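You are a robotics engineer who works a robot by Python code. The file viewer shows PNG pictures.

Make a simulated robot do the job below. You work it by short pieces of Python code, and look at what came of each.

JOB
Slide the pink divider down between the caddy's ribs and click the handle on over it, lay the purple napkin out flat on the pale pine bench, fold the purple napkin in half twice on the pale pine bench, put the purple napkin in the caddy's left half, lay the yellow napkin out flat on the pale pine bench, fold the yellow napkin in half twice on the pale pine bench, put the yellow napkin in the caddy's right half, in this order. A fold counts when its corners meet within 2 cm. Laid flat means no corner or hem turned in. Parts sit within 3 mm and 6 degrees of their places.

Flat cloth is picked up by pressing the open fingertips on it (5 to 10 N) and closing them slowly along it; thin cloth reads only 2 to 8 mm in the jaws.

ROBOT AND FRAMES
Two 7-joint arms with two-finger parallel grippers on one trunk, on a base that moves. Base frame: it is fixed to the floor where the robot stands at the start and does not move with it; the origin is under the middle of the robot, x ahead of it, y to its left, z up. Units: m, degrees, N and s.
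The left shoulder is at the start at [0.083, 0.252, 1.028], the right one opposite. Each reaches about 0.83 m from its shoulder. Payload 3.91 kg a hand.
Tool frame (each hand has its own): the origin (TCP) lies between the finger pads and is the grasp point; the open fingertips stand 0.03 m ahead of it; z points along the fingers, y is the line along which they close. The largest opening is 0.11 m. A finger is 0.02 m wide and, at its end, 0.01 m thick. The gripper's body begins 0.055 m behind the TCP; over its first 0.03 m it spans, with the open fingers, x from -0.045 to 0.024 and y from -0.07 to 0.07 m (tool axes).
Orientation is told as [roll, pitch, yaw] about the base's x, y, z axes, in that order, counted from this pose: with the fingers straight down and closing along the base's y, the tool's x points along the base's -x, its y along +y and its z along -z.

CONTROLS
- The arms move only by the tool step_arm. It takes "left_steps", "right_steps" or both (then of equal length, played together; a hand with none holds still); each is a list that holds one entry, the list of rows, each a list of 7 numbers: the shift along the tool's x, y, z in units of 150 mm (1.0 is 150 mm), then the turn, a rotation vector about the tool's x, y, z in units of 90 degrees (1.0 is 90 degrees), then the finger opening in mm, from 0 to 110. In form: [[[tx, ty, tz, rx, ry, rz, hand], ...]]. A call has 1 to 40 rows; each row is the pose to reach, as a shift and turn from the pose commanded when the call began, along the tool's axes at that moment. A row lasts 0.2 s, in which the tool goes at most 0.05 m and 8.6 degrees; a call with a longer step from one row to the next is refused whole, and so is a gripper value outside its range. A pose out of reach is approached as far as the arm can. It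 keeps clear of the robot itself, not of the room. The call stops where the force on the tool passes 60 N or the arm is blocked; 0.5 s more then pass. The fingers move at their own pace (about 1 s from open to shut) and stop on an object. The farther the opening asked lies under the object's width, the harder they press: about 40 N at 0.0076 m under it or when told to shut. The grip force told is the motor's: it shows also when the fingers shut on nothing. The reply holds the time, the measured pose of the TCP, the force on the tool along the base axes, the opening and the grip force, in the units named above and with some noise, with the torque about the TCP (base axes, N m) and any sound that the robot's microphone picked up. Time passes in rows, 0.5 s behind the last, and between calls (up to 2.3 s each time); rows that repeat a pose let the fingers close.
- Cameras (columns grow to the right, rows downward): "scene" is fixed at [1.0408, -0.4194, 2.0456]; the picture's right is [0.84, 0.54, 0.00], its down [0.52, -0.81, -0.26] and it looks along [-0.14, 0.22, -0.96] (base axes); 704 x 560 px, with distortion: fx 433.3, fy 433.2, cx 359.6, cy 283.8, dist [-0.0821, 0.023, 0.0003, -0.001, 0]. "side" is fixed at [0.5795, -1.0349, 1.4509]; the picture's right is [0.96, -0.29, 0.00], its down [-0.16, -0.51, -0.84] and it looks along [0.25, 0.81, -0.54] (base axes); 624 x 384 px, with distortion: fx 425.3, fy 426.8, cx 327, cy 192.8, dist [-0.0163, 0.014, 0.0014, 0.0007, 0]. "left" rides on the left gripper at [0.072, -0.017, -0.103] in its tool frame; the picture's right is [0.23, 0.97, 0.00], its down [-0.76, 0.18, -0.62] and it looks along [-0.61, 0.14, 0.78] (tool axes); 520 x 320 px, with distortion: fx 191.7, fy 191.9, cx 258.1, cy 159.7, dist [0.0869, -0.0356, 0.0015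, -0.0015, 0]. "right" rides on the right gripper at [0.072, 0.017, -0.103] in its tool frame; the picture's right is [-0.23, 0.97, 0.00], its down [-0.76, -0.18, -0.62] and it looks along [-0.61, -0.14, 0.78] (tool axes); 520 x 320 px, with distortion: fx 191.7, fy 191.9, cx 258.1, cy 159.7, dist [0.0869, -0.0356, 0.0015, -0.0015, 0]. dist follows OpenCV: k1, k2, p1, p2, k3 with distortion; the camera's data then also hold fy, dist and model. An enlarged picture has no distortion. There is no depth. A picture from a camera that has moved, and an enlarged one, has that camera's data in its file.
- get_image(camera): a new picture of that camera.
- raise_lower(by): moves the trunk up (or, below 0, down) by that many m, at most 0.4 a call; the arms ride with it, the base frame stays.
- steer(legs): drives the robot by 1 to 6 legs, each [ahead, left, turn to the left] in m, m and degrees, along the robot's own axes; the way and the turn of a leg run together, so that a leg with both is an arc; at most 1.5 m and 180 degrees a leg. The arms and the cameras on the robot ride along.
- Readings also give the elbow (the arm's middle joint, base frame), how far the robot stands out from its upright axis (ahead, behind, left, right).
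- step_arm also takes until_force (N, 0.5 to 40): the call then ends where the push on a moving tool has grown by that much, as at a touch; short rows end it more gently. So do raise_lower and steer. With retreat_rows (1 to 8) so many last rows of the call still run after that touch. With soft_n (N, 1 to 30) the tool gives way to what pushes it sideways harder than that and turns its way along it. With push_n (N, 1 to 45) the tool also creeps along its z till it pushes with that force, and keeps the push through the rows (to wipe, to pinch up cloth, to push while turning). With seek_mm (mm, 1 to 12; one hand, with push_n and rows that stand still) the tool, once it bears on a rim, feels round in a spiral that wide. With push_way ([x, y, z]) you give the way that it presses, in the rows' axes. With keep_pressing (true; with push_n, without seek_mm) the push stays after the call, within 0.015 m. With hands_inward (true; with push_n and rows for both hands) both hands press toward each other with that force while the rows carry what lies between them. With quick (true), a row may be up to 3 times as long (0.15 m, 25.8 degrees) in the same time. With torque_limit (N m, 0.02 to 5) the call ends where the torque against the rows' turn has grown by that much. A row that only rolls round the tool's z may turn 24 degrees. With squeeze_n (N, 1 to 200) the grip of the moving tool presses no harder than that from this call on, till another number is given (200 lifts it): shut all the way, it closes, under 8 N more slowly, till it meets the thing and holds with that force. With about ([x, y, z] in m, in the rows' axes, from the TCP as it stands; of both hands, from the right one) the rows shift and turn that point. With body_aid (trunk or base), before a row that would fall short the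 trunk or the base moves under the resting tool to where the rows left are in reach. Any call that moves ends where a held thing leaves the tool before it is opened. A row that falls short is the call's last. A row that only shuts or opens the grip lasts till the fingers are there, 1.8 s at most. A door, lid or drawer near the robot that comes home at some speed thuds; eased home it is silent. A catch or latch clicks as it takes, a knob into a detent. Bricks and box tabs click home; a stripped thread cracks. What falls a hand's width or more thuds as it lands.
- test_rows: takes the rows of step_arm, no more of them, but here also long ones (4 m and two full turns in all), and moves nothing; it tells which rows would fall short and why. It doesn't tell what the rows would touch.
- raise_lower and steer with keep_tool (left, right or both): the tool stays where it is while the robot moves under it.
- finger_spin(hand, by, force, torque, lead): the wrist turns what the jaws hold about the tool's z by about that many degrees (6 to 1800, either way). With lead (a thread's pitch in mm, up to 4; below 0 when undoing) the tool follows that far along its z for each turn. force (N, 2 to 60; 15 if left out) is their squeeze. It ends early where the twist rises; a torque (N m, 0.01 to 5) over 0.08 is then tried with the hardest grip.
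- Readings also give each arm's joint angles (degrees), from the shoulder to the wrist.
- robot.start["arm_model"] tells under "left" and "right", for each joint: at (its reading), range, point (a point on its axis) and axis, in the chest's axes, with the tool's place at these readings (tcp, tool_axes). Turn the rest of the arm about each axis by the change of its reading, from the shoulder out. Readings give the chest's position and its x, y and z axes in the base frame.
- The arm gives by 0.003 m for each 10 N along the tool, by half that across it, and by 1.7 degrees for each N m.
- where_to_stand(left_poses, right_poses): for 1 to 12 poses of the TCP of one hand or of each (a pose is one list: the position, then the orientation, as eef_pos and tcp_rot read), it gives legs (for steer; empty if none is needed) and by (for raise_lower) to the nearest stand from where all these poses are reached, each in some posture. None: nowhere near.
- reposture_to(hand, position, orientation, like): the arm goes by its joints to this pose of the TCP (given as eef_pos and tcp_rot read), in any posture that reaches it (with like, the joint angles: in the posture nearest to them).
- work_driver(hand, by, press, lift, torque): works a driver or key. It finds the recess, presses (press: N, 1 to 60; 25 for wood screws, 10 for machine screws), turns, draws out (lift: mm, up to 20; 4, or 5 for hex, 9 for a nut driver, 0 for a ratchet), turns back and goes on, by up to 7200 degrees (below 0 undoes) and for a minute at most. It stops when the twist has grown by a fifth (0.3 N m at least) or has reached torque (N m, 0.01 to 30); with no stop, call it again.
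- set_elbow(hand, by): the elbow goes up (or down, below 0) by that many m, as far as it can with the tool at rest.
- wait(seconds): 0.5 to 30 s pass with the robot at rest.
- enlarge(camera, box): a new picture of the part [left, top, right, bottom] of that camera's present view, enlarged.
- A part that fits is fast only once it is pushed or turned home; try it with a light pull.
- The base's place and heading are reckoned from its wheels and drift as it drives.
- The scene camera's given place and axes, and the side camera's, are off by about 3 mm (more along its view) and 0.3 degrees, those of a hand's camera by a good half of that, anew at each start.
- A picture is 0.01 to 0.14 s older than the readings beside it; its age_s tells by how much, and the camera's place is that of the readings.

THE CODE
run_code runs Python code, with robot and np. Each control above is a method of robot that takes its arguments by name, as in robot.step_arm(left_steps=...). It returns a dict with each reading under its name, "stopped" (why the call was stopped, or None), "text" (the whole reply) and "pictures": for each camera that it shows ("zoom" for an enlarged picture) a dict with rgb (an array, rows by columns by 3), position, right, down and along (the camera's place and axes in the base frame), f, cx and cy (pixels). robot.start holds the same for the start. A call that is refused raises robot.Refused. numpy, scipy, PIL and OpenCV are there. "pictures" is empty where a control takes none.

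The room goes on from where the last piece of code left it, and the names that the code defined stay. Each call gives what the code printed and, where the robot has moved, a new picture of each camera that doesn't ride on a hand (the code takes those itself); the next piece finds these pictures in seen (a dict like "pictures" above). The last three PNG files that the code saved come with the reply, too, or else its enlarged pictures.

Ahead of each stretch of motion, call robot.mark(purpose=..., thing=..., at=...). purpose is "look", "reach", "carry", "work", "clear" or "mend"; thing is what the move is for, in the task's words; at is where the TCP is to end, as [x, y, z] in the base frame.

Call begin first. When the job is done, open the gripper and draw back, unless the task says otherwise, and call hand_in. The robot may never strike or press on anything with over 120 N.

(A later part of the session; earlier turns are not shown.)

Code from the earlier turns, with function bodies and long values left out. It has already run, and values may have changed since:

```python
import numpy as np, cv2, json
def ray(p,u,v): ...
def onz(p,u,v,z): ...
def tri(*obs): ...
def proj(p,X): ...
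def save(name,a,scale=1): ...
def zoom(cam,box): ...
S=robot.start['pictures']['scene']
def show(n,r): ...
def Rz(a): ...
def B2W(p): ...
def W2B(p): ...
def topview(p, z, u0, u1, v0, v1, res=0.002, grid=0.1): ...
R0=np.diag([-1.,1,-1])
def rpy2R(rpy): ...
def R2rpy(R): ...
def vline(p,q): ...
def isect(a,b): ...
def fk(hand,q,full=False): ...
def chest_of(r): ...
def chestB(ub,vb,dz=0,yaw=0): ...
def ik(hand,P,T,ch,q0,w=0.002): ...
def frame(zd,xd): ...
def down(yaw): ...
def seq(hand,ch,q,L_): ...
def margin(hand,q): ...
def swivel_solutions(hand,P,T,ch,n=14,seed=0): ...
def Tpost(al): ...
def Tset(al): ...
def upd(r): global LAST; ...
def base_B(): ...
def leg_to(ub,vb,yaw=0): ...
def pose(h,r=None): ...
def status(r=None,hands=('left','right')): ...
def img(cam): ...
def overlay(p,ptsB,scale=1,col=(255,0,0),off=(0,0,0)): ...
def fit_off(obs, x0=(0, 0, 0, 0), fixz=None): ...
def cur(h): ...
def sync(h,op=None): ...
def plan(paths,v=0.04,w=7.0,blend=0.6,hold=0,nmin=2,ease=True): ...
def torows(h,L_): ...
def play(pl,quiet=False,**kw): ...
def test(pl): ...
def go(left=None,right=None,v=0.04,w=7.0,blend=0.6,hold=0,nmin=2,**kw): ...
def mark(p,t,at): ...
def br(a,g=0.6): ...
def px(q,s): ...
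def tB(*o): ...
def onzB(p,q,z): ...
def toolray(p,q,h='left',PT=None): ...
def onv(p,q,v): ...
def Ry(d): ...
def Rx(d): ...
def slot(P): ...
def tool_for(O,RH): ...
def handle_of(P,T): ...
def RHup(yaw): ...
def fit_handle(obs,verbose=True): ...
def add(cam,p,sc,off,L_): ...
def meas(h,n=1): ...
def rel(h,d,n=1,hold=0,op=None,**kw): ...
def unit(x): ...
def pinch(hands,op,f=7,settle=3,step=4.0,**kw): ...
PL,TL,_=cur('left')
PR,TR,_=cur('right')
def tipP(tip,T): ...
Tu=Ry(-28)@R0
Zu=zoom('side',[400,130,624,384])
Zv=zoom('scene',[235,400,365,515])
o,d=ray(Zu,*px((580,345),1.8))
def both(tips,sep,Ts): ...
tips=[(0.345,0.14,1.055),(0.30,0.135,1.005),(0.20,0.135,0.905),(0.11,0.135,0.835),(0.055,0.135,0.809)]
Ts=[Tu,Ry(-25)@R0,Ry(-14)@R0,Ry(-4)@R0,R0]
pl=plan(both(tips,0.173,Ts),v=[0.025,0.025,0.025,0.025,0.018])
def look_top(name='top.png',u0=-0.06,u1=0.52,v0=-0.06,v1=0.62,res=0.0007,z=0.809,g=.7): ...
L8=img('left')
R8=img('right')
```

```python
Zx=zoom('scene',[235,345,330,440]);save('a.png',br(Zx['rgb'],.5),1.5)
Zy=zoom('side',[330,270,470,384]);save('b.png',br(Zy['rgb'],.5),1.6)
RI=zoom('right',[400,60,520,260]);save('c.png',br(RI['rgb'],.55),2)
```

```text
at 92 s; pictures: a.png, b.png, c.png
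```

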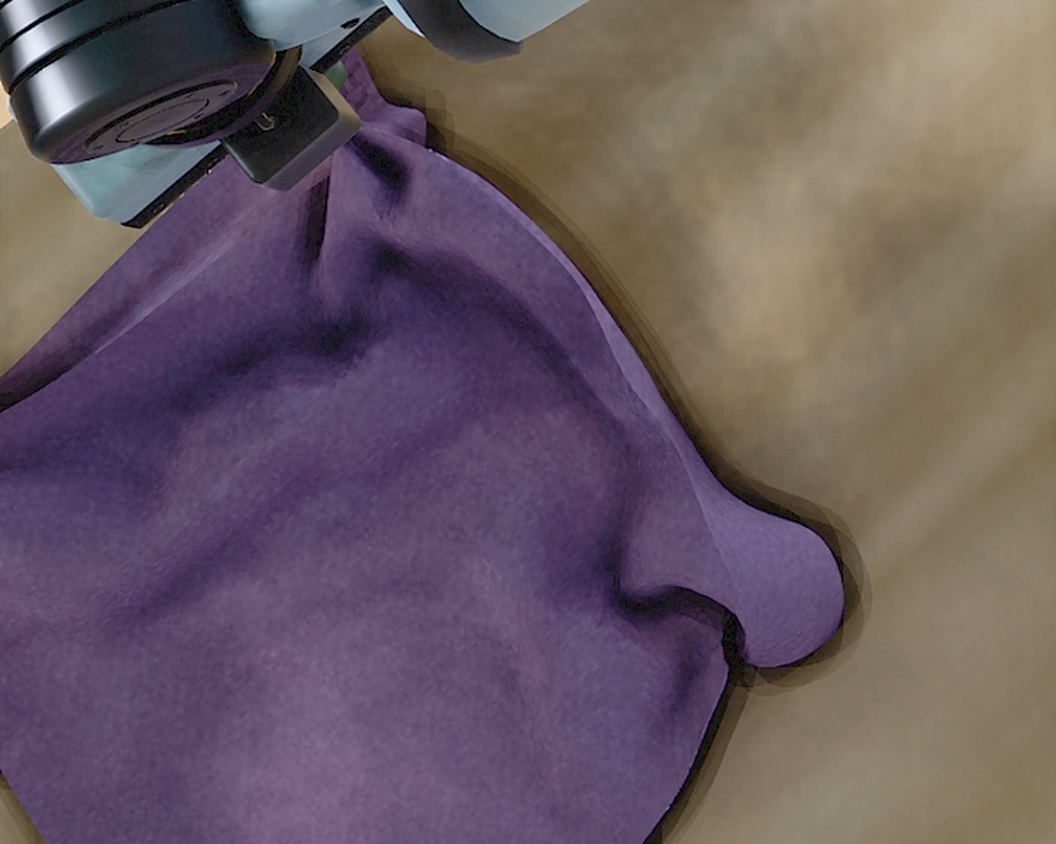

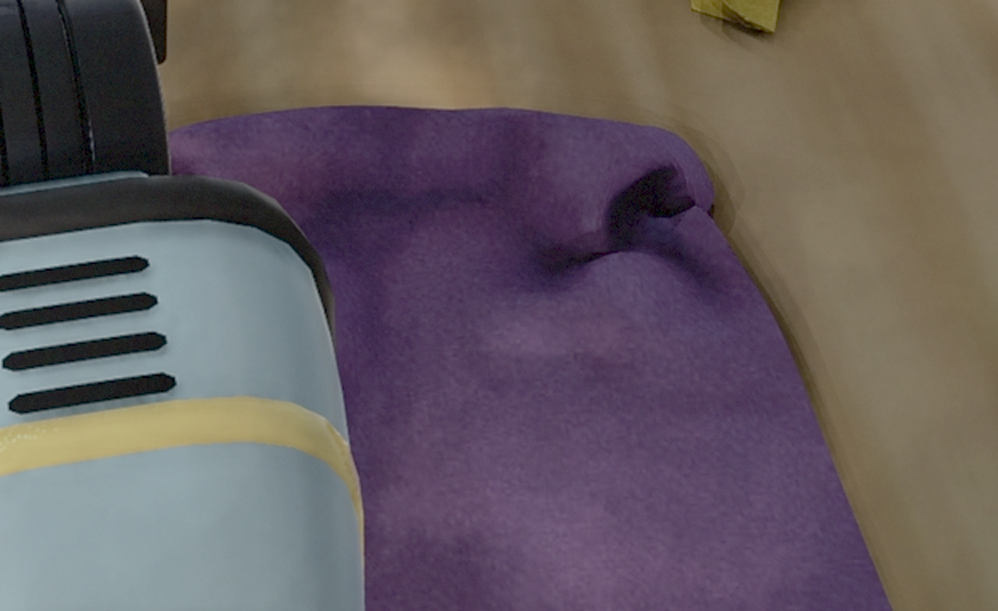

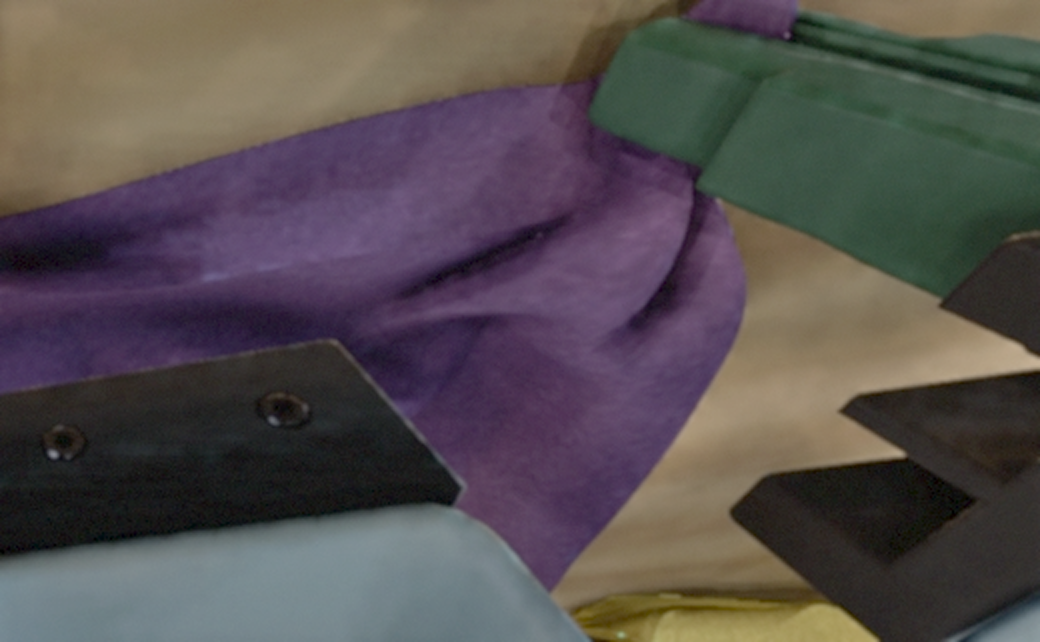

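```python
sync('left',0);PL,TL,_=cur('left')
mark('work','purple napkin',PL+[0,0.028,-0.006])
z0=0.8315
rows=[(np.array([PL[0],PL[1],z0+0.002]),TL,0),(np.array([PL[0],PL[1],z0]),TL,0)]
for i in range(1,7): rows.append((np.array([PL[0],PL[1]+0.028*i/6,z0]),TL,2+58*i/6))
rows+=[(rows[-1][0],TL,60),(rows[-1][0]+[0,0,0.008],TL,60),(rows[-1][0]+[0,0.002,0.025],TL,60),(rows[-1][0]+[0,0.004,0.04],TL,60)]
r=play({'left':rows})
Zw=look_top()
L8=img('left');save('a.png',br(L8['rgb'],.6),2)
Zx=zoom('scene',[235,345,330,440]);save('b.png',br(Zx['rgb'],.5),1.5)
```

```text
left [0.0566 0.2527 0.87  ] [0.2 0.  0.1] F [ 0.3 -0.2  0.1] M [ 0.04  0.01 -0.01] open 0.0596 grip 0.3 q [129.  28. -88. 131. -84.  90. -77.] elb [0.1  0.56 1.06]
stopped None base [-0.293  0.178 -0.163] chest [-0.226  0.173  1.039] t 95.2
["left joints allow a turn about the tool's z of: [90.0, -250.0]"]
at 95 s; pictures: scene, side, top.png, a.png, b.png
```

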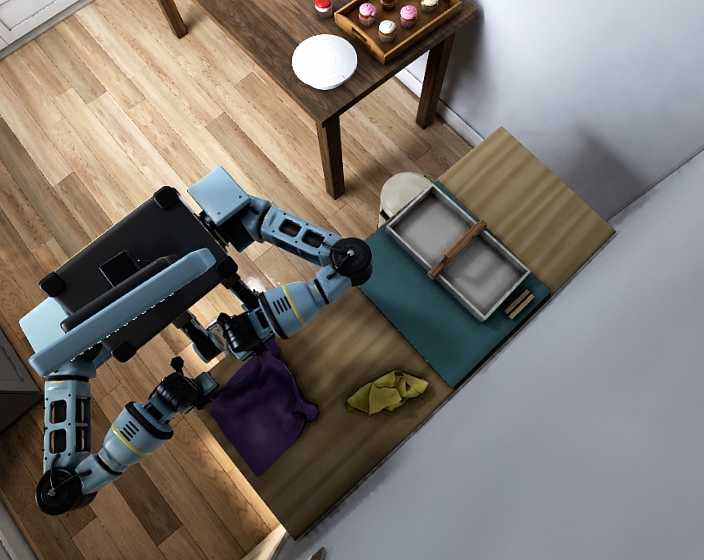

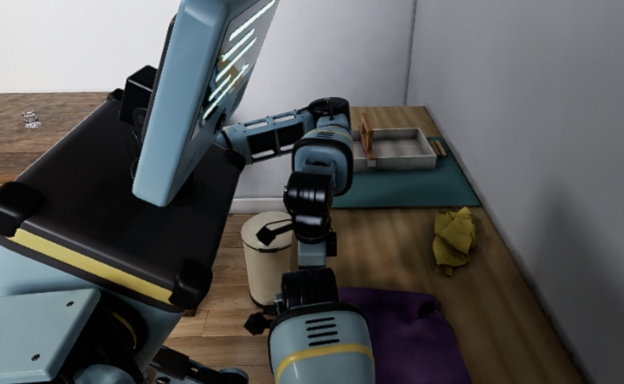

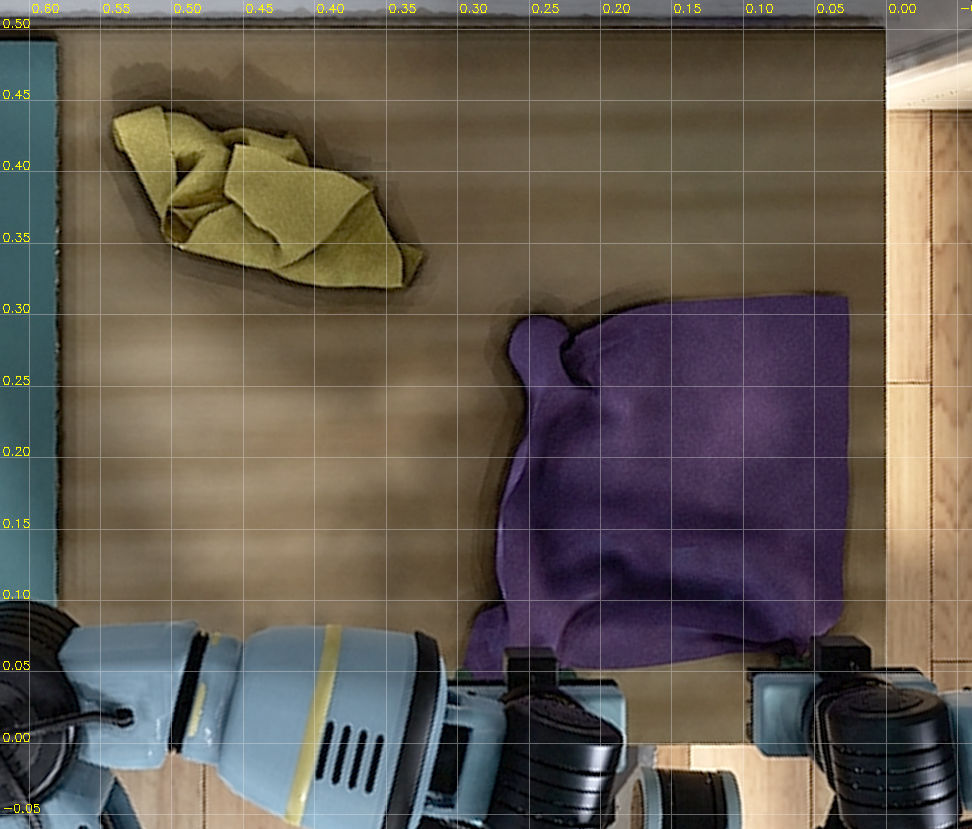

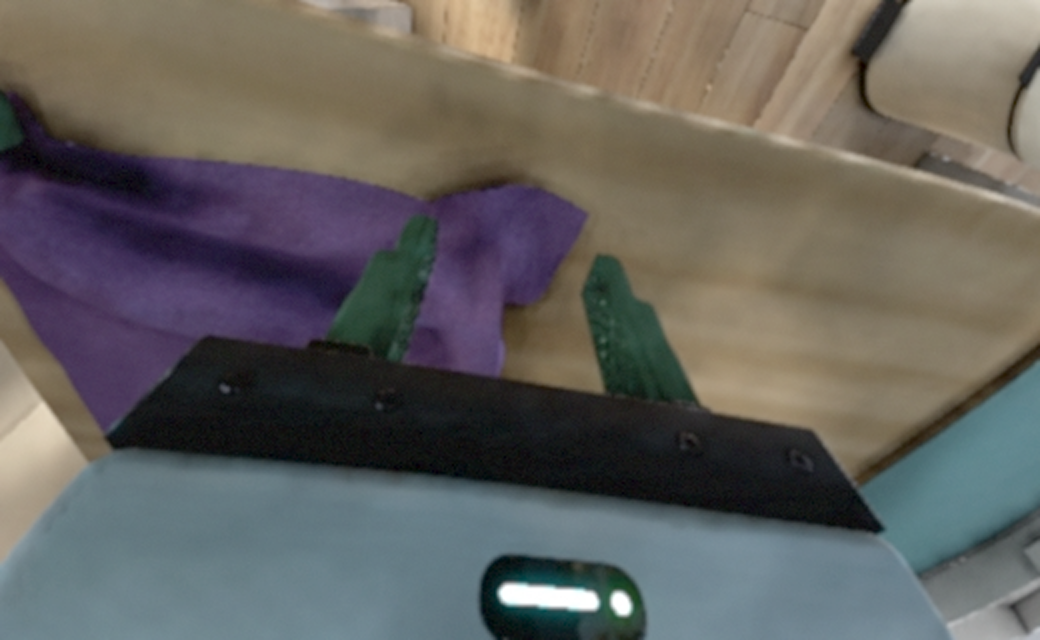

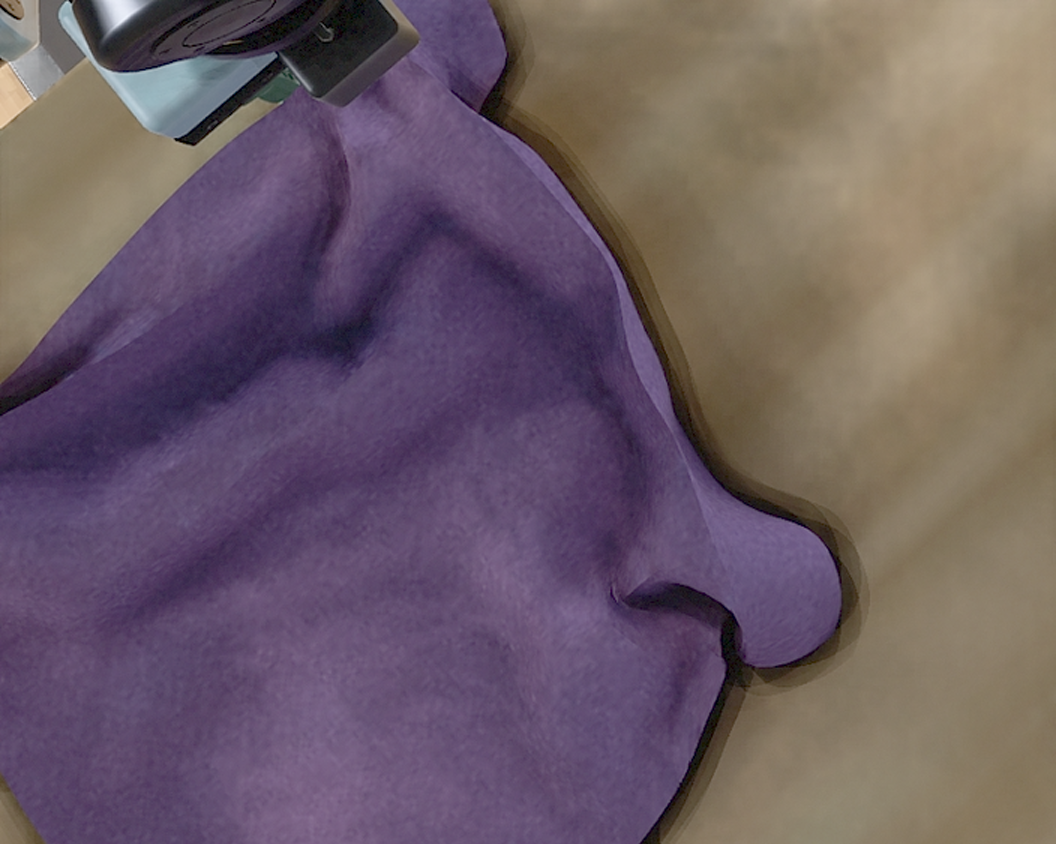

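```python
LH=zoom('left',[190,70,330,200]);save('a.png',br(LH['rgb'],.55),2)
Zx=zoom('scene',[250,335,300,385]);save('b.png',br(Zx['rgb'],.5),1.2)
for q in [(588,213),(535,303),(505,305),(520,184),(432,203),(300,170)]: print(q,onzB(L8,px(q,2),0.802),onzB(L8,px(q,2),0.812))
```

```text
(588, 213) [0.0452 0.2846 0.802 ] [0.0415 0.2817 0.812 ]
(535, 303) [0.1004 0.2741 0.802 ] [0.0935 0.2718 0.812 ]
(505, 305) [0.1055 0.2583 0.802 ] [0.0983 0.257  0.812 ]
(520, 184) [0.0395 0.2509 0.802 ] [0.0362 0.25   0.812 ]
(432, 203) [0.0572 0.2141 0.802 ] [0.0527 0.2154 0.812 ]
(300, 170) [0.0563 0.1594 0.802 ] [0.052  0.1638 0.812 ]
at 95 s; pictures: a.png, b.png
```

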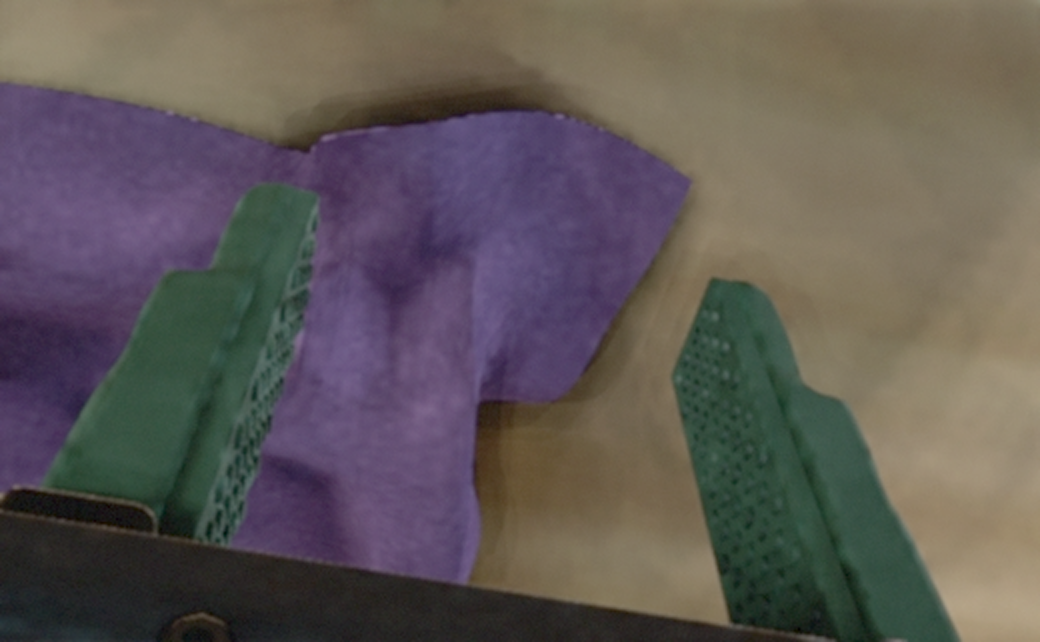

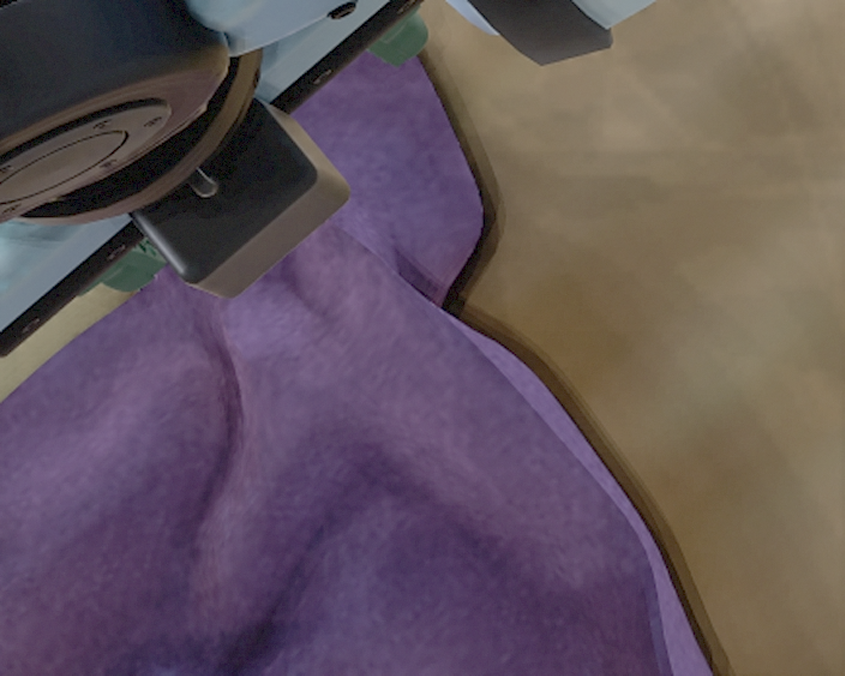

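```python
sync('left',60)
gB=np.array([0.0706,0.2694,0.838])
mark('mend','purple napkin',gB-[0,0,0.007])
r=go(left=[(gB+[0,0,0.022],down(78.5),44),(gB,down(78.5),44)],v=[0.04,0.015],blend=0.3)
r=pinch(['left'],44,f=8,step=5)
LH=zoom('left',[150,20,370,200]);save('a.png',br(LH['rgb'],.6),2)
RI=zoom('right',[380,40,520,200]);save('c.png',br(RI['rgb'],.55),2)
```

```text
left [0.0712 0.2689 0.8377] [-0.1 -0.1 78.5] F [-0.1  0.2  0.3] M [0.01 0.   0.06] open 0.0445 grip 0.0 q [130.  32. -94. 131. -88.  86.  -3.] elb [0.09 0.58 1.05]
stopped None base [-0.293  0.178 -0.163] chest [-0.226  0.174  1.034] t 98.5
["left joints allow a turn about the tool's z of: [170.0, -170.0]"]
left [0.0699 0.269  0.8318] [-0.4 -0.2 78.5] F [0.2 0.7 8.6] M [-0.05  0.01  0.04] open 0.0027 grip 39.8 q [129.  32. -95. 131. -89.  86.  -2.] elb [0.09 0.57 1.05]
stopped None base [-0.293  0.177 -0.163] chest [-0.226  0.174  1.034] t 103.4
["left joints allow a turn about the tool's z of: [170.0, -170.0]"]
at 103 s; pictures: scene, side, a.png, c.png
```

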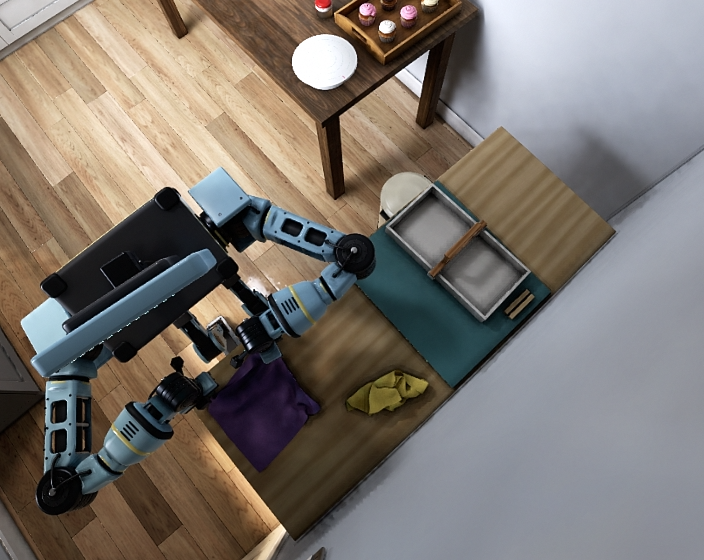

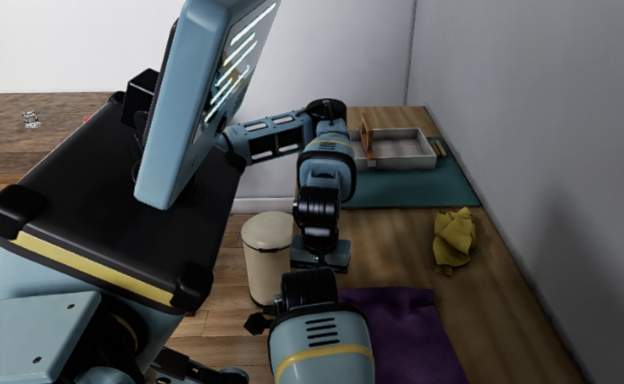

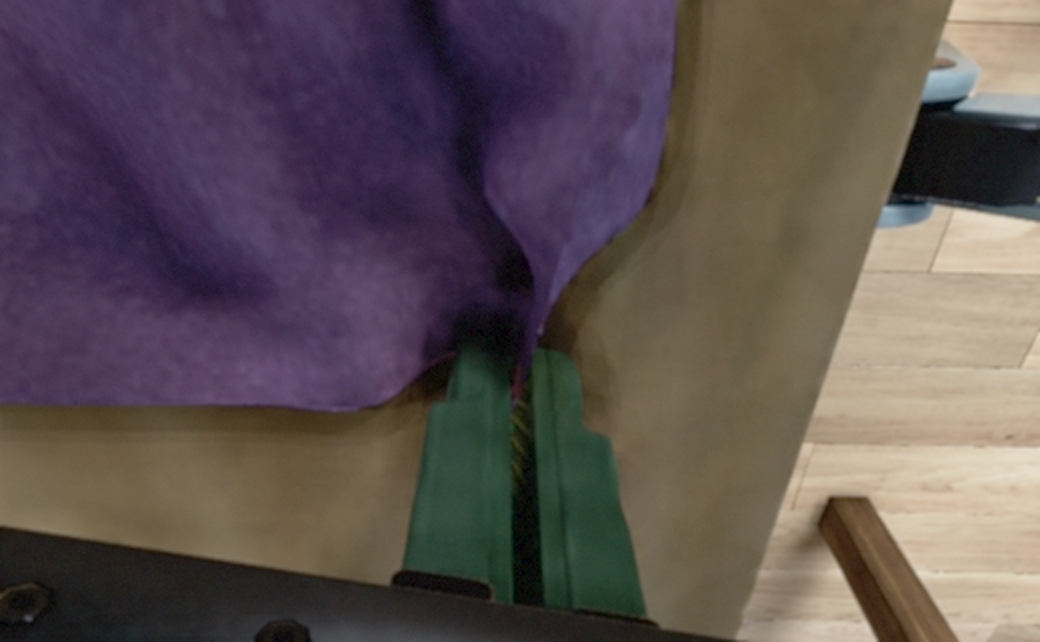

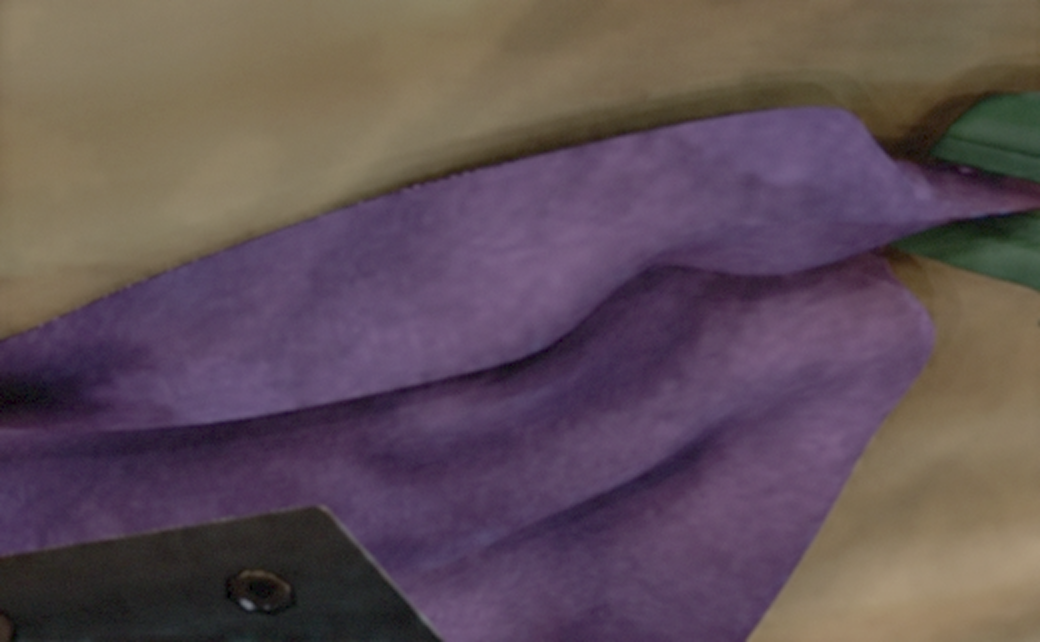

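```python
sync('left',0);sync('right',0)
PL,TL,_=cur('left');PR,TR,_=cur('right')
def TLp(p,y=88): return Ry(p)@down(y)
def TRp(p,y=0): return Ry(p)@down(y)
pl=plan({'left':[(tipP([0.085,0.272,0.86],TLp(-4,82)),TLp(-4,82),0),(tipP([0.18,0.277,0.99],TLp(-20)),TLp(-20),0),(tipP([0.33,0.278,1.085],TLp(-28)),TLp(-28),0)],
         'right':[(tipP([0.07,0.048,0.87],TRp(-4)),TRp(-4),0),(tipP([0.17,0.046,1.01],TRp(-20)),TRp(-20),0),(tipP([0.33,0.045,1.105],TRp(-28)),TRp(-28),0)]},v=[0.025,0.035,0.03]);test(pl)
mark('mend','purple napkin',pl['left'][-1][0])
r=play(pl)
L8=img('left');R8=img('right')
save('a.png',br(np.vstack([L8['rgb'],R8['rgb']]),.6),1.8)
Zu=zoom('side',[400,130,624,384]);save('c.png',br(Zu['rgb'],.6),1.8)
Zv=zoom('scene',[225,390,375,530]);save('b.png',br(Zv['rgb'],.6),1.5)
```

```text
16 rows: every row is in reach
left [0.3172 0.2811 1.1072] [-27.7  -1.   88.4] F [ 0.4 -1.8  0.1] M [-0.02  0.04  0.  ] open 0.0026 grip 39.8 q [150.  22. -84.  81. -92.  95. -33.] elb [0.08 0.52 1.17]
right [0.3179 0.0478 1.1325] [ -0.1 -27.6   0.5] F [-0.4  1.5  0.5] M [-0.02  0.02  0.03] open 0.0022 grip 4.5 q [ 153.   24.  -84.   79.  -91.   96. -126.] elb [ 0.07 -0.18  1.18]
stopped None base [-0.293  0.178 -0.163] chest [-0.226  0.174  1.034] t 107.1
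["left joints allow a turn about the tool's z of: [130.0, -200.0]", "right joints allow a turn about the tool's z of: [300.0, -40.0]"]
at 110 s; pictures: scene, side, a.png, c.png, b.png
```

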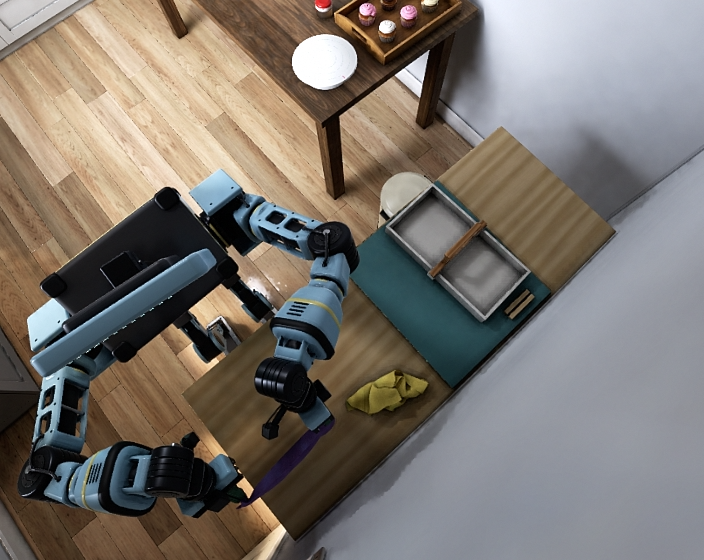

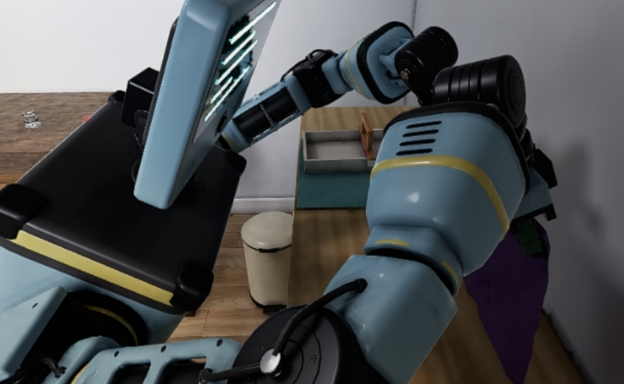

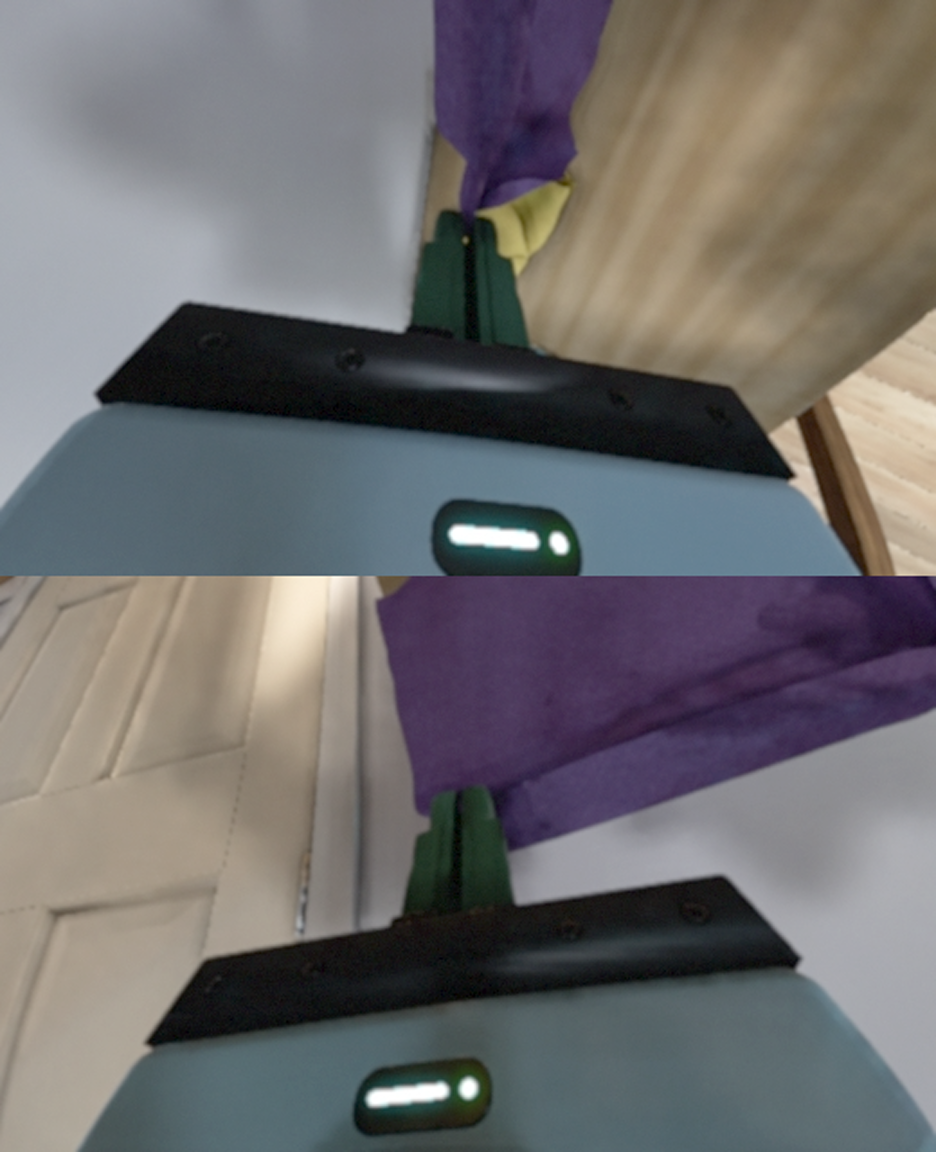

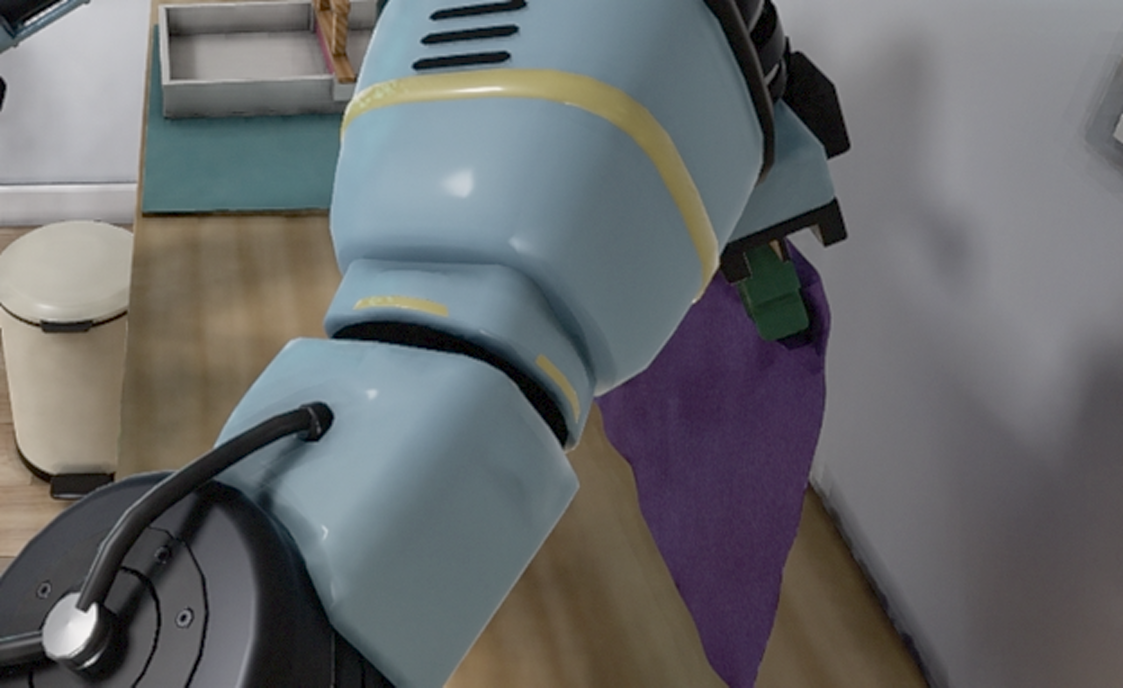

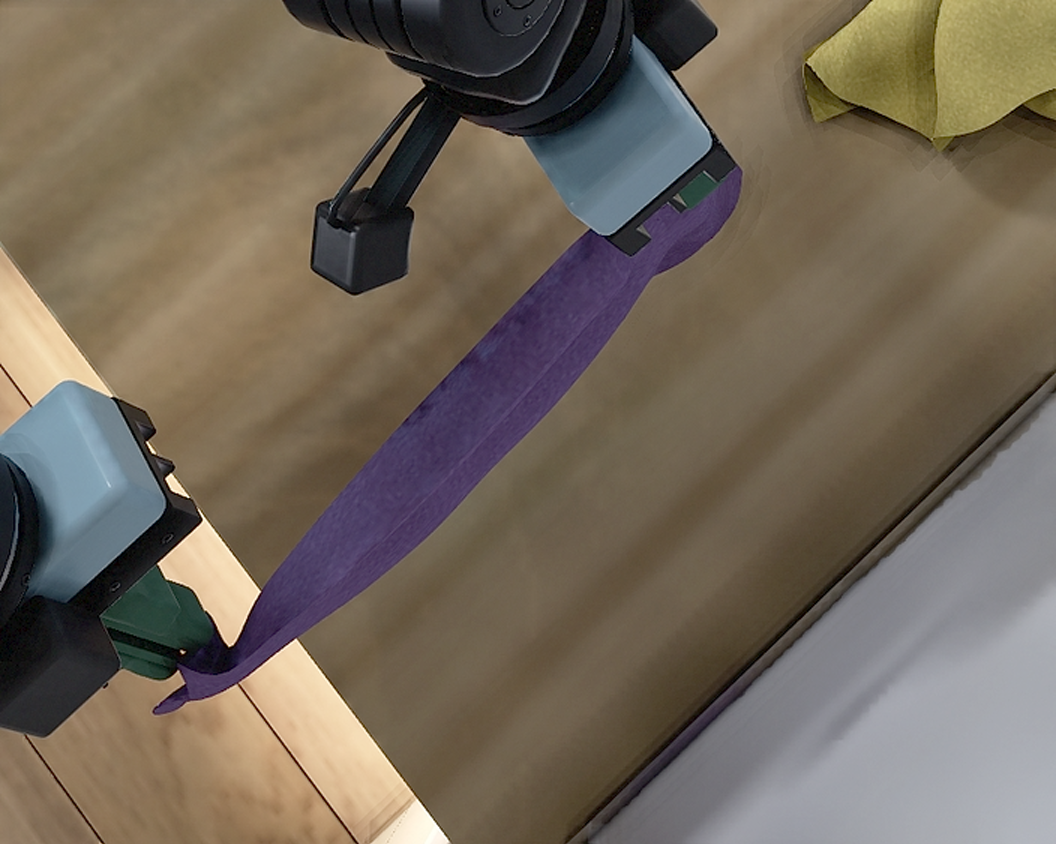

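```python
LH=zoom('left',[245,55,345,135]);save('a.png',br(LH['rgb'],.55),2)
Zx=zoom('scene',[305,405,350,450]);save('b.png',br(Zx['rgb'],.5),1.2)
Zy=zoom('side',[450,240,520,330]);save('c.png',br(Zy['rgb'],.5),1.6)
```

```text
at 110 s; pictures: a.png, b.png, c.png
```

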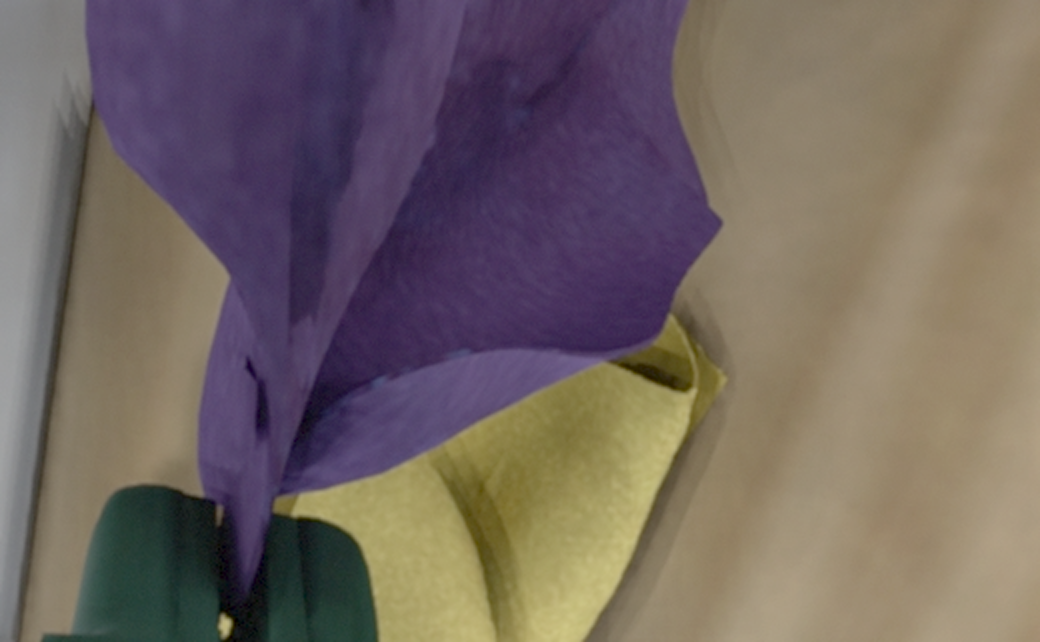

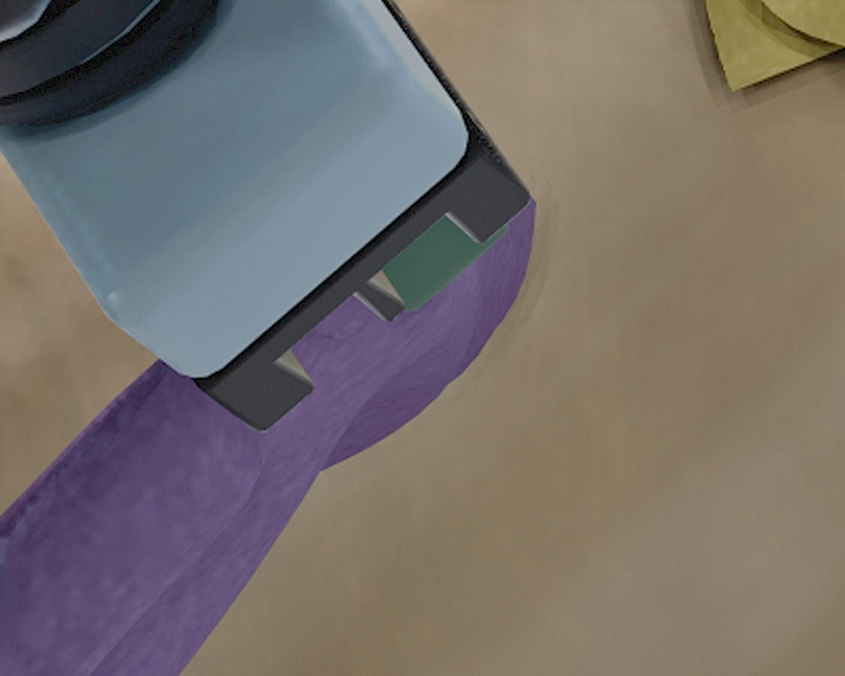

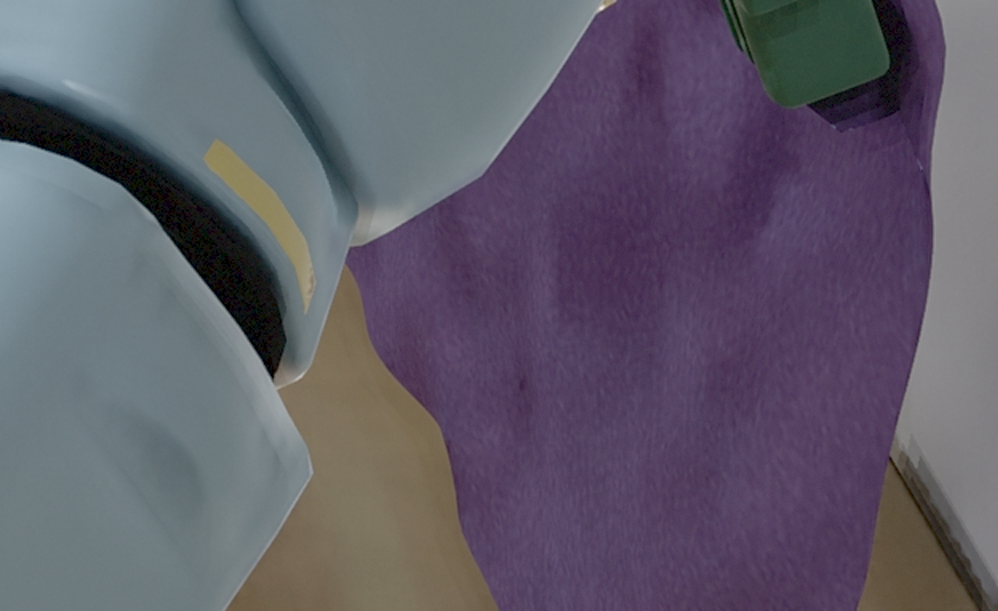

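```python
sync('left',0);sync('right',0)
tips=[(0.365,1.07),(0.33,1.02),(0.21,0.905),(0.115,0.835),(0.045,0.808)]
pit=[-28,-25,-14,-4,0];dl=[(0,-0.02),(0.003,-0.018),(0.012,-0.012),(0.017,-0.006),(0.018,0)]
vv=[0.047,0.047,0.045,0.043,0.043]
pl=plan({'left':[(tipP([u+d[0],v+0.229,z+d[1]],TLp(p)),TLp(p),0) for (u,z),p,d,v in zip(tips,pit,dl,vv)],
         'right':[(tipP([u,v,z],TRp(p)),TRp(p),0) for (u,z),p,v in zip(tips,pit,vv)]},v=[0.025,0.022,0.025,0.025,0.018]);test(pl)
mark('work','purple napkin',pl['left'][-1][0])
r=play(pl)
Zw=look_top()
L8=img('left');R8=img('right')
save('a.png',br(np.vstack([L8['rgb'],R8['rgb']]),.6),1.8)
```

```text
22 rows: every row is in reach
left [0.0623 0.2715 0.8364] [-0.1  0.2 87.7] F [ 0.2 -0.1  0.3] M [ 0.02 -0.06  0.  ] open 0.0026 grip 40.1 q [128.  32. -93. 132. -89.  87.   8.] elb [0.09 0.58 1.04]
right [0.0447 0.0424 0.8364] [ 0.2 -0.2 -0.3] F [-0.3  0.2  0.7] M [ 0.02 -0.   -0.01] open 0.0021 grip 4.3 q [128.  39. -94. 139. -89.  86. -80.] elb [ 0.07 -0.27  1.04]
stopped None base [-0.293  0.177 -0.163] chest [-0.227  0.174  1.037] t 115.0
["left joints allow a turn about the tool's z of: [180.0, -160.0]", "right joints allow a turn about the tool's z of: [250.0, -90.0]"]
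at 115 s; pictures: scene, side, top.png, a.png
```

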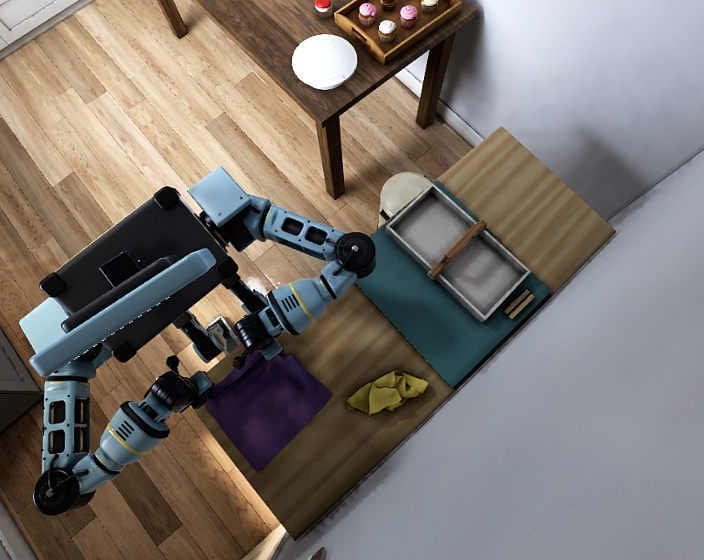

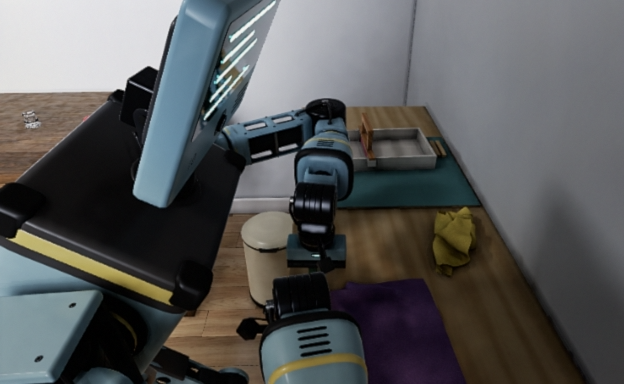

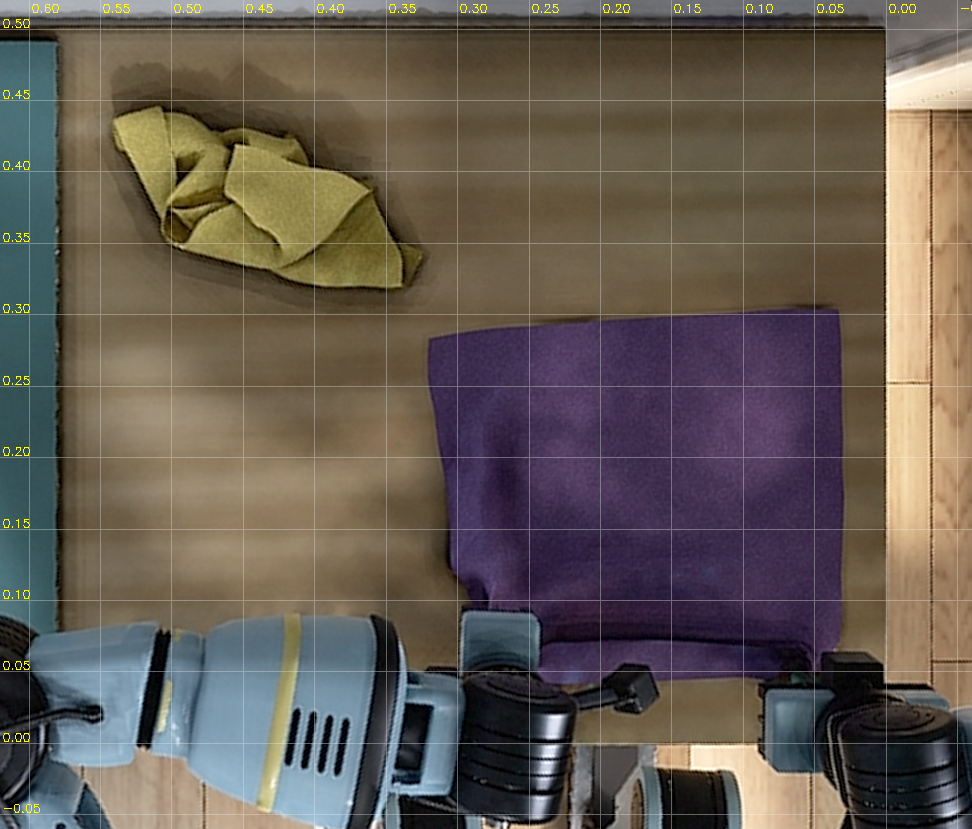

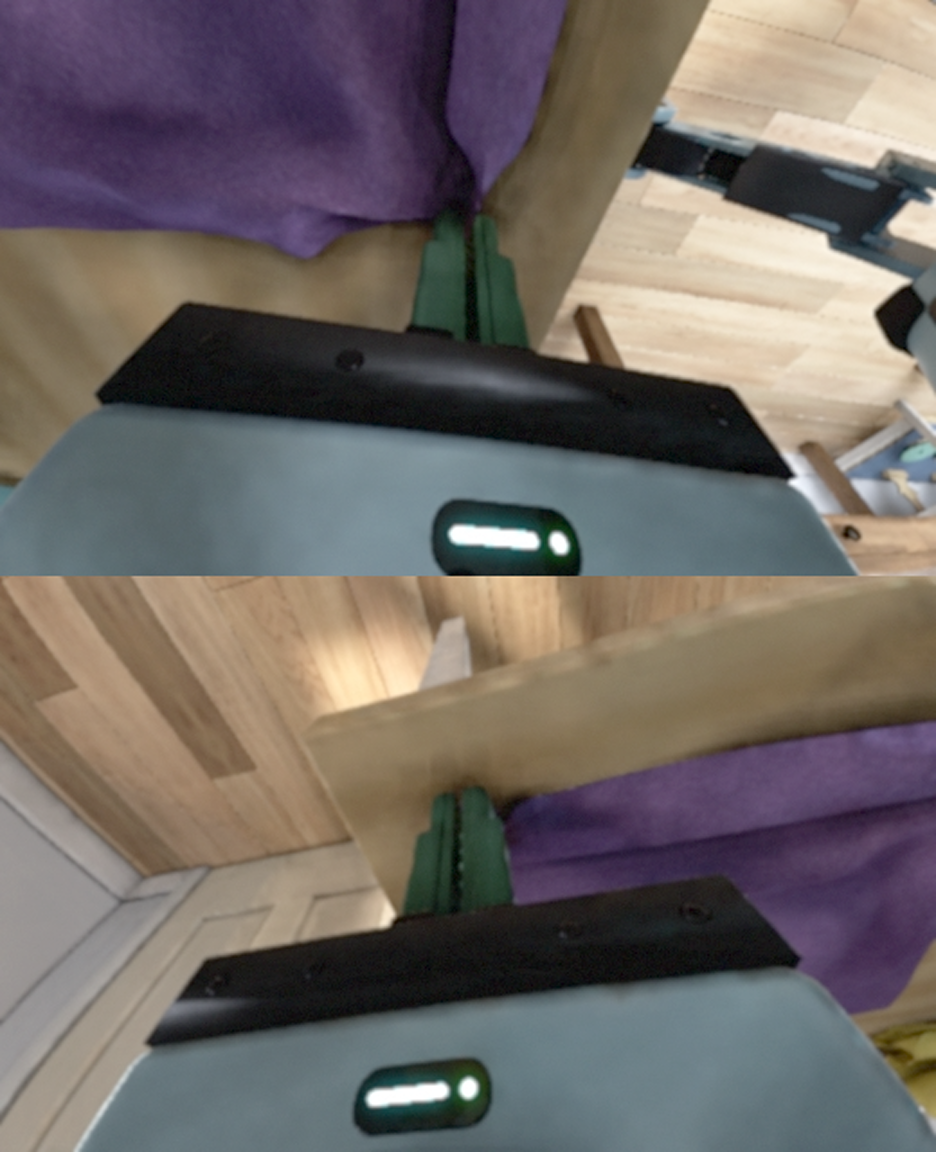

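```python
sync('left',0);sync('right',0)
def release_rows(h,shift,op,z0=0.832,n=5,up=0.05,upshift=(0,0,0)):
    P,T,_=cur(h);shift=np.array(shift,float);P0=np.array([P[0],P[1],z0])
    rows=[((P+P0)/2,T,0),(P0,T,0)]
    for i in range(1,n+1): rows.append((P0+shift*i/n,T,3+(op-3)*i/n))
    E=P0+shift;rows.append((E,T,op))
    for f in (0.15,0.5,0.85,1.0): rows.append((E+np.array([0,0,up*f])+np.array(upshift)*f*f,T,op))
    return rows
mark('clear','purple napkin',cur('left')[0]+[-0.02,0,0.05])
r=play({'left':release_rows('left',[-0.021,0.0,0],44),'right':release_rows('right',[-0.012,-0.012,0],30)})
Zw=look_top()
L8=img('left');R8=img('right')
save('a.png',br(np.vstack([L8['rgb'],R8['rgb']]),.6),1.8)
```

```text
left [0.0426 0.2677 0.8826] [-0.2  0.2 87.7] F [ 0.9  0.5 -0.5] M [ 0.04 -0.02  0.03] open 0.0439 grip 0.0 q [133.  31. -88. 135. -81.  89.  12.] elb [0.09 0.57 1.07]
right [0.034  0.032  0.8823] [ 0.2 -0.2 -0.3] F [ 0.3  0.3 -0.9] M [-0.01 -0.    0.02] open 0.0299 grip 0.0 q [133.  42. -88. 141. -80.  90. -80.] elb [ 0.06 -0.28  1.07]
stopped None base [-0.293  0.177 -0.163] chest [-0.226  0.175  1.038] t 117.8
["left joints allow a turn about the tool's z of: [180.0, -160.0]", "right joints allow a turn about the tool's z of: [260.0, -90.0]"]
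at 118 s; pictures: scene, side, top.png, a.png
```

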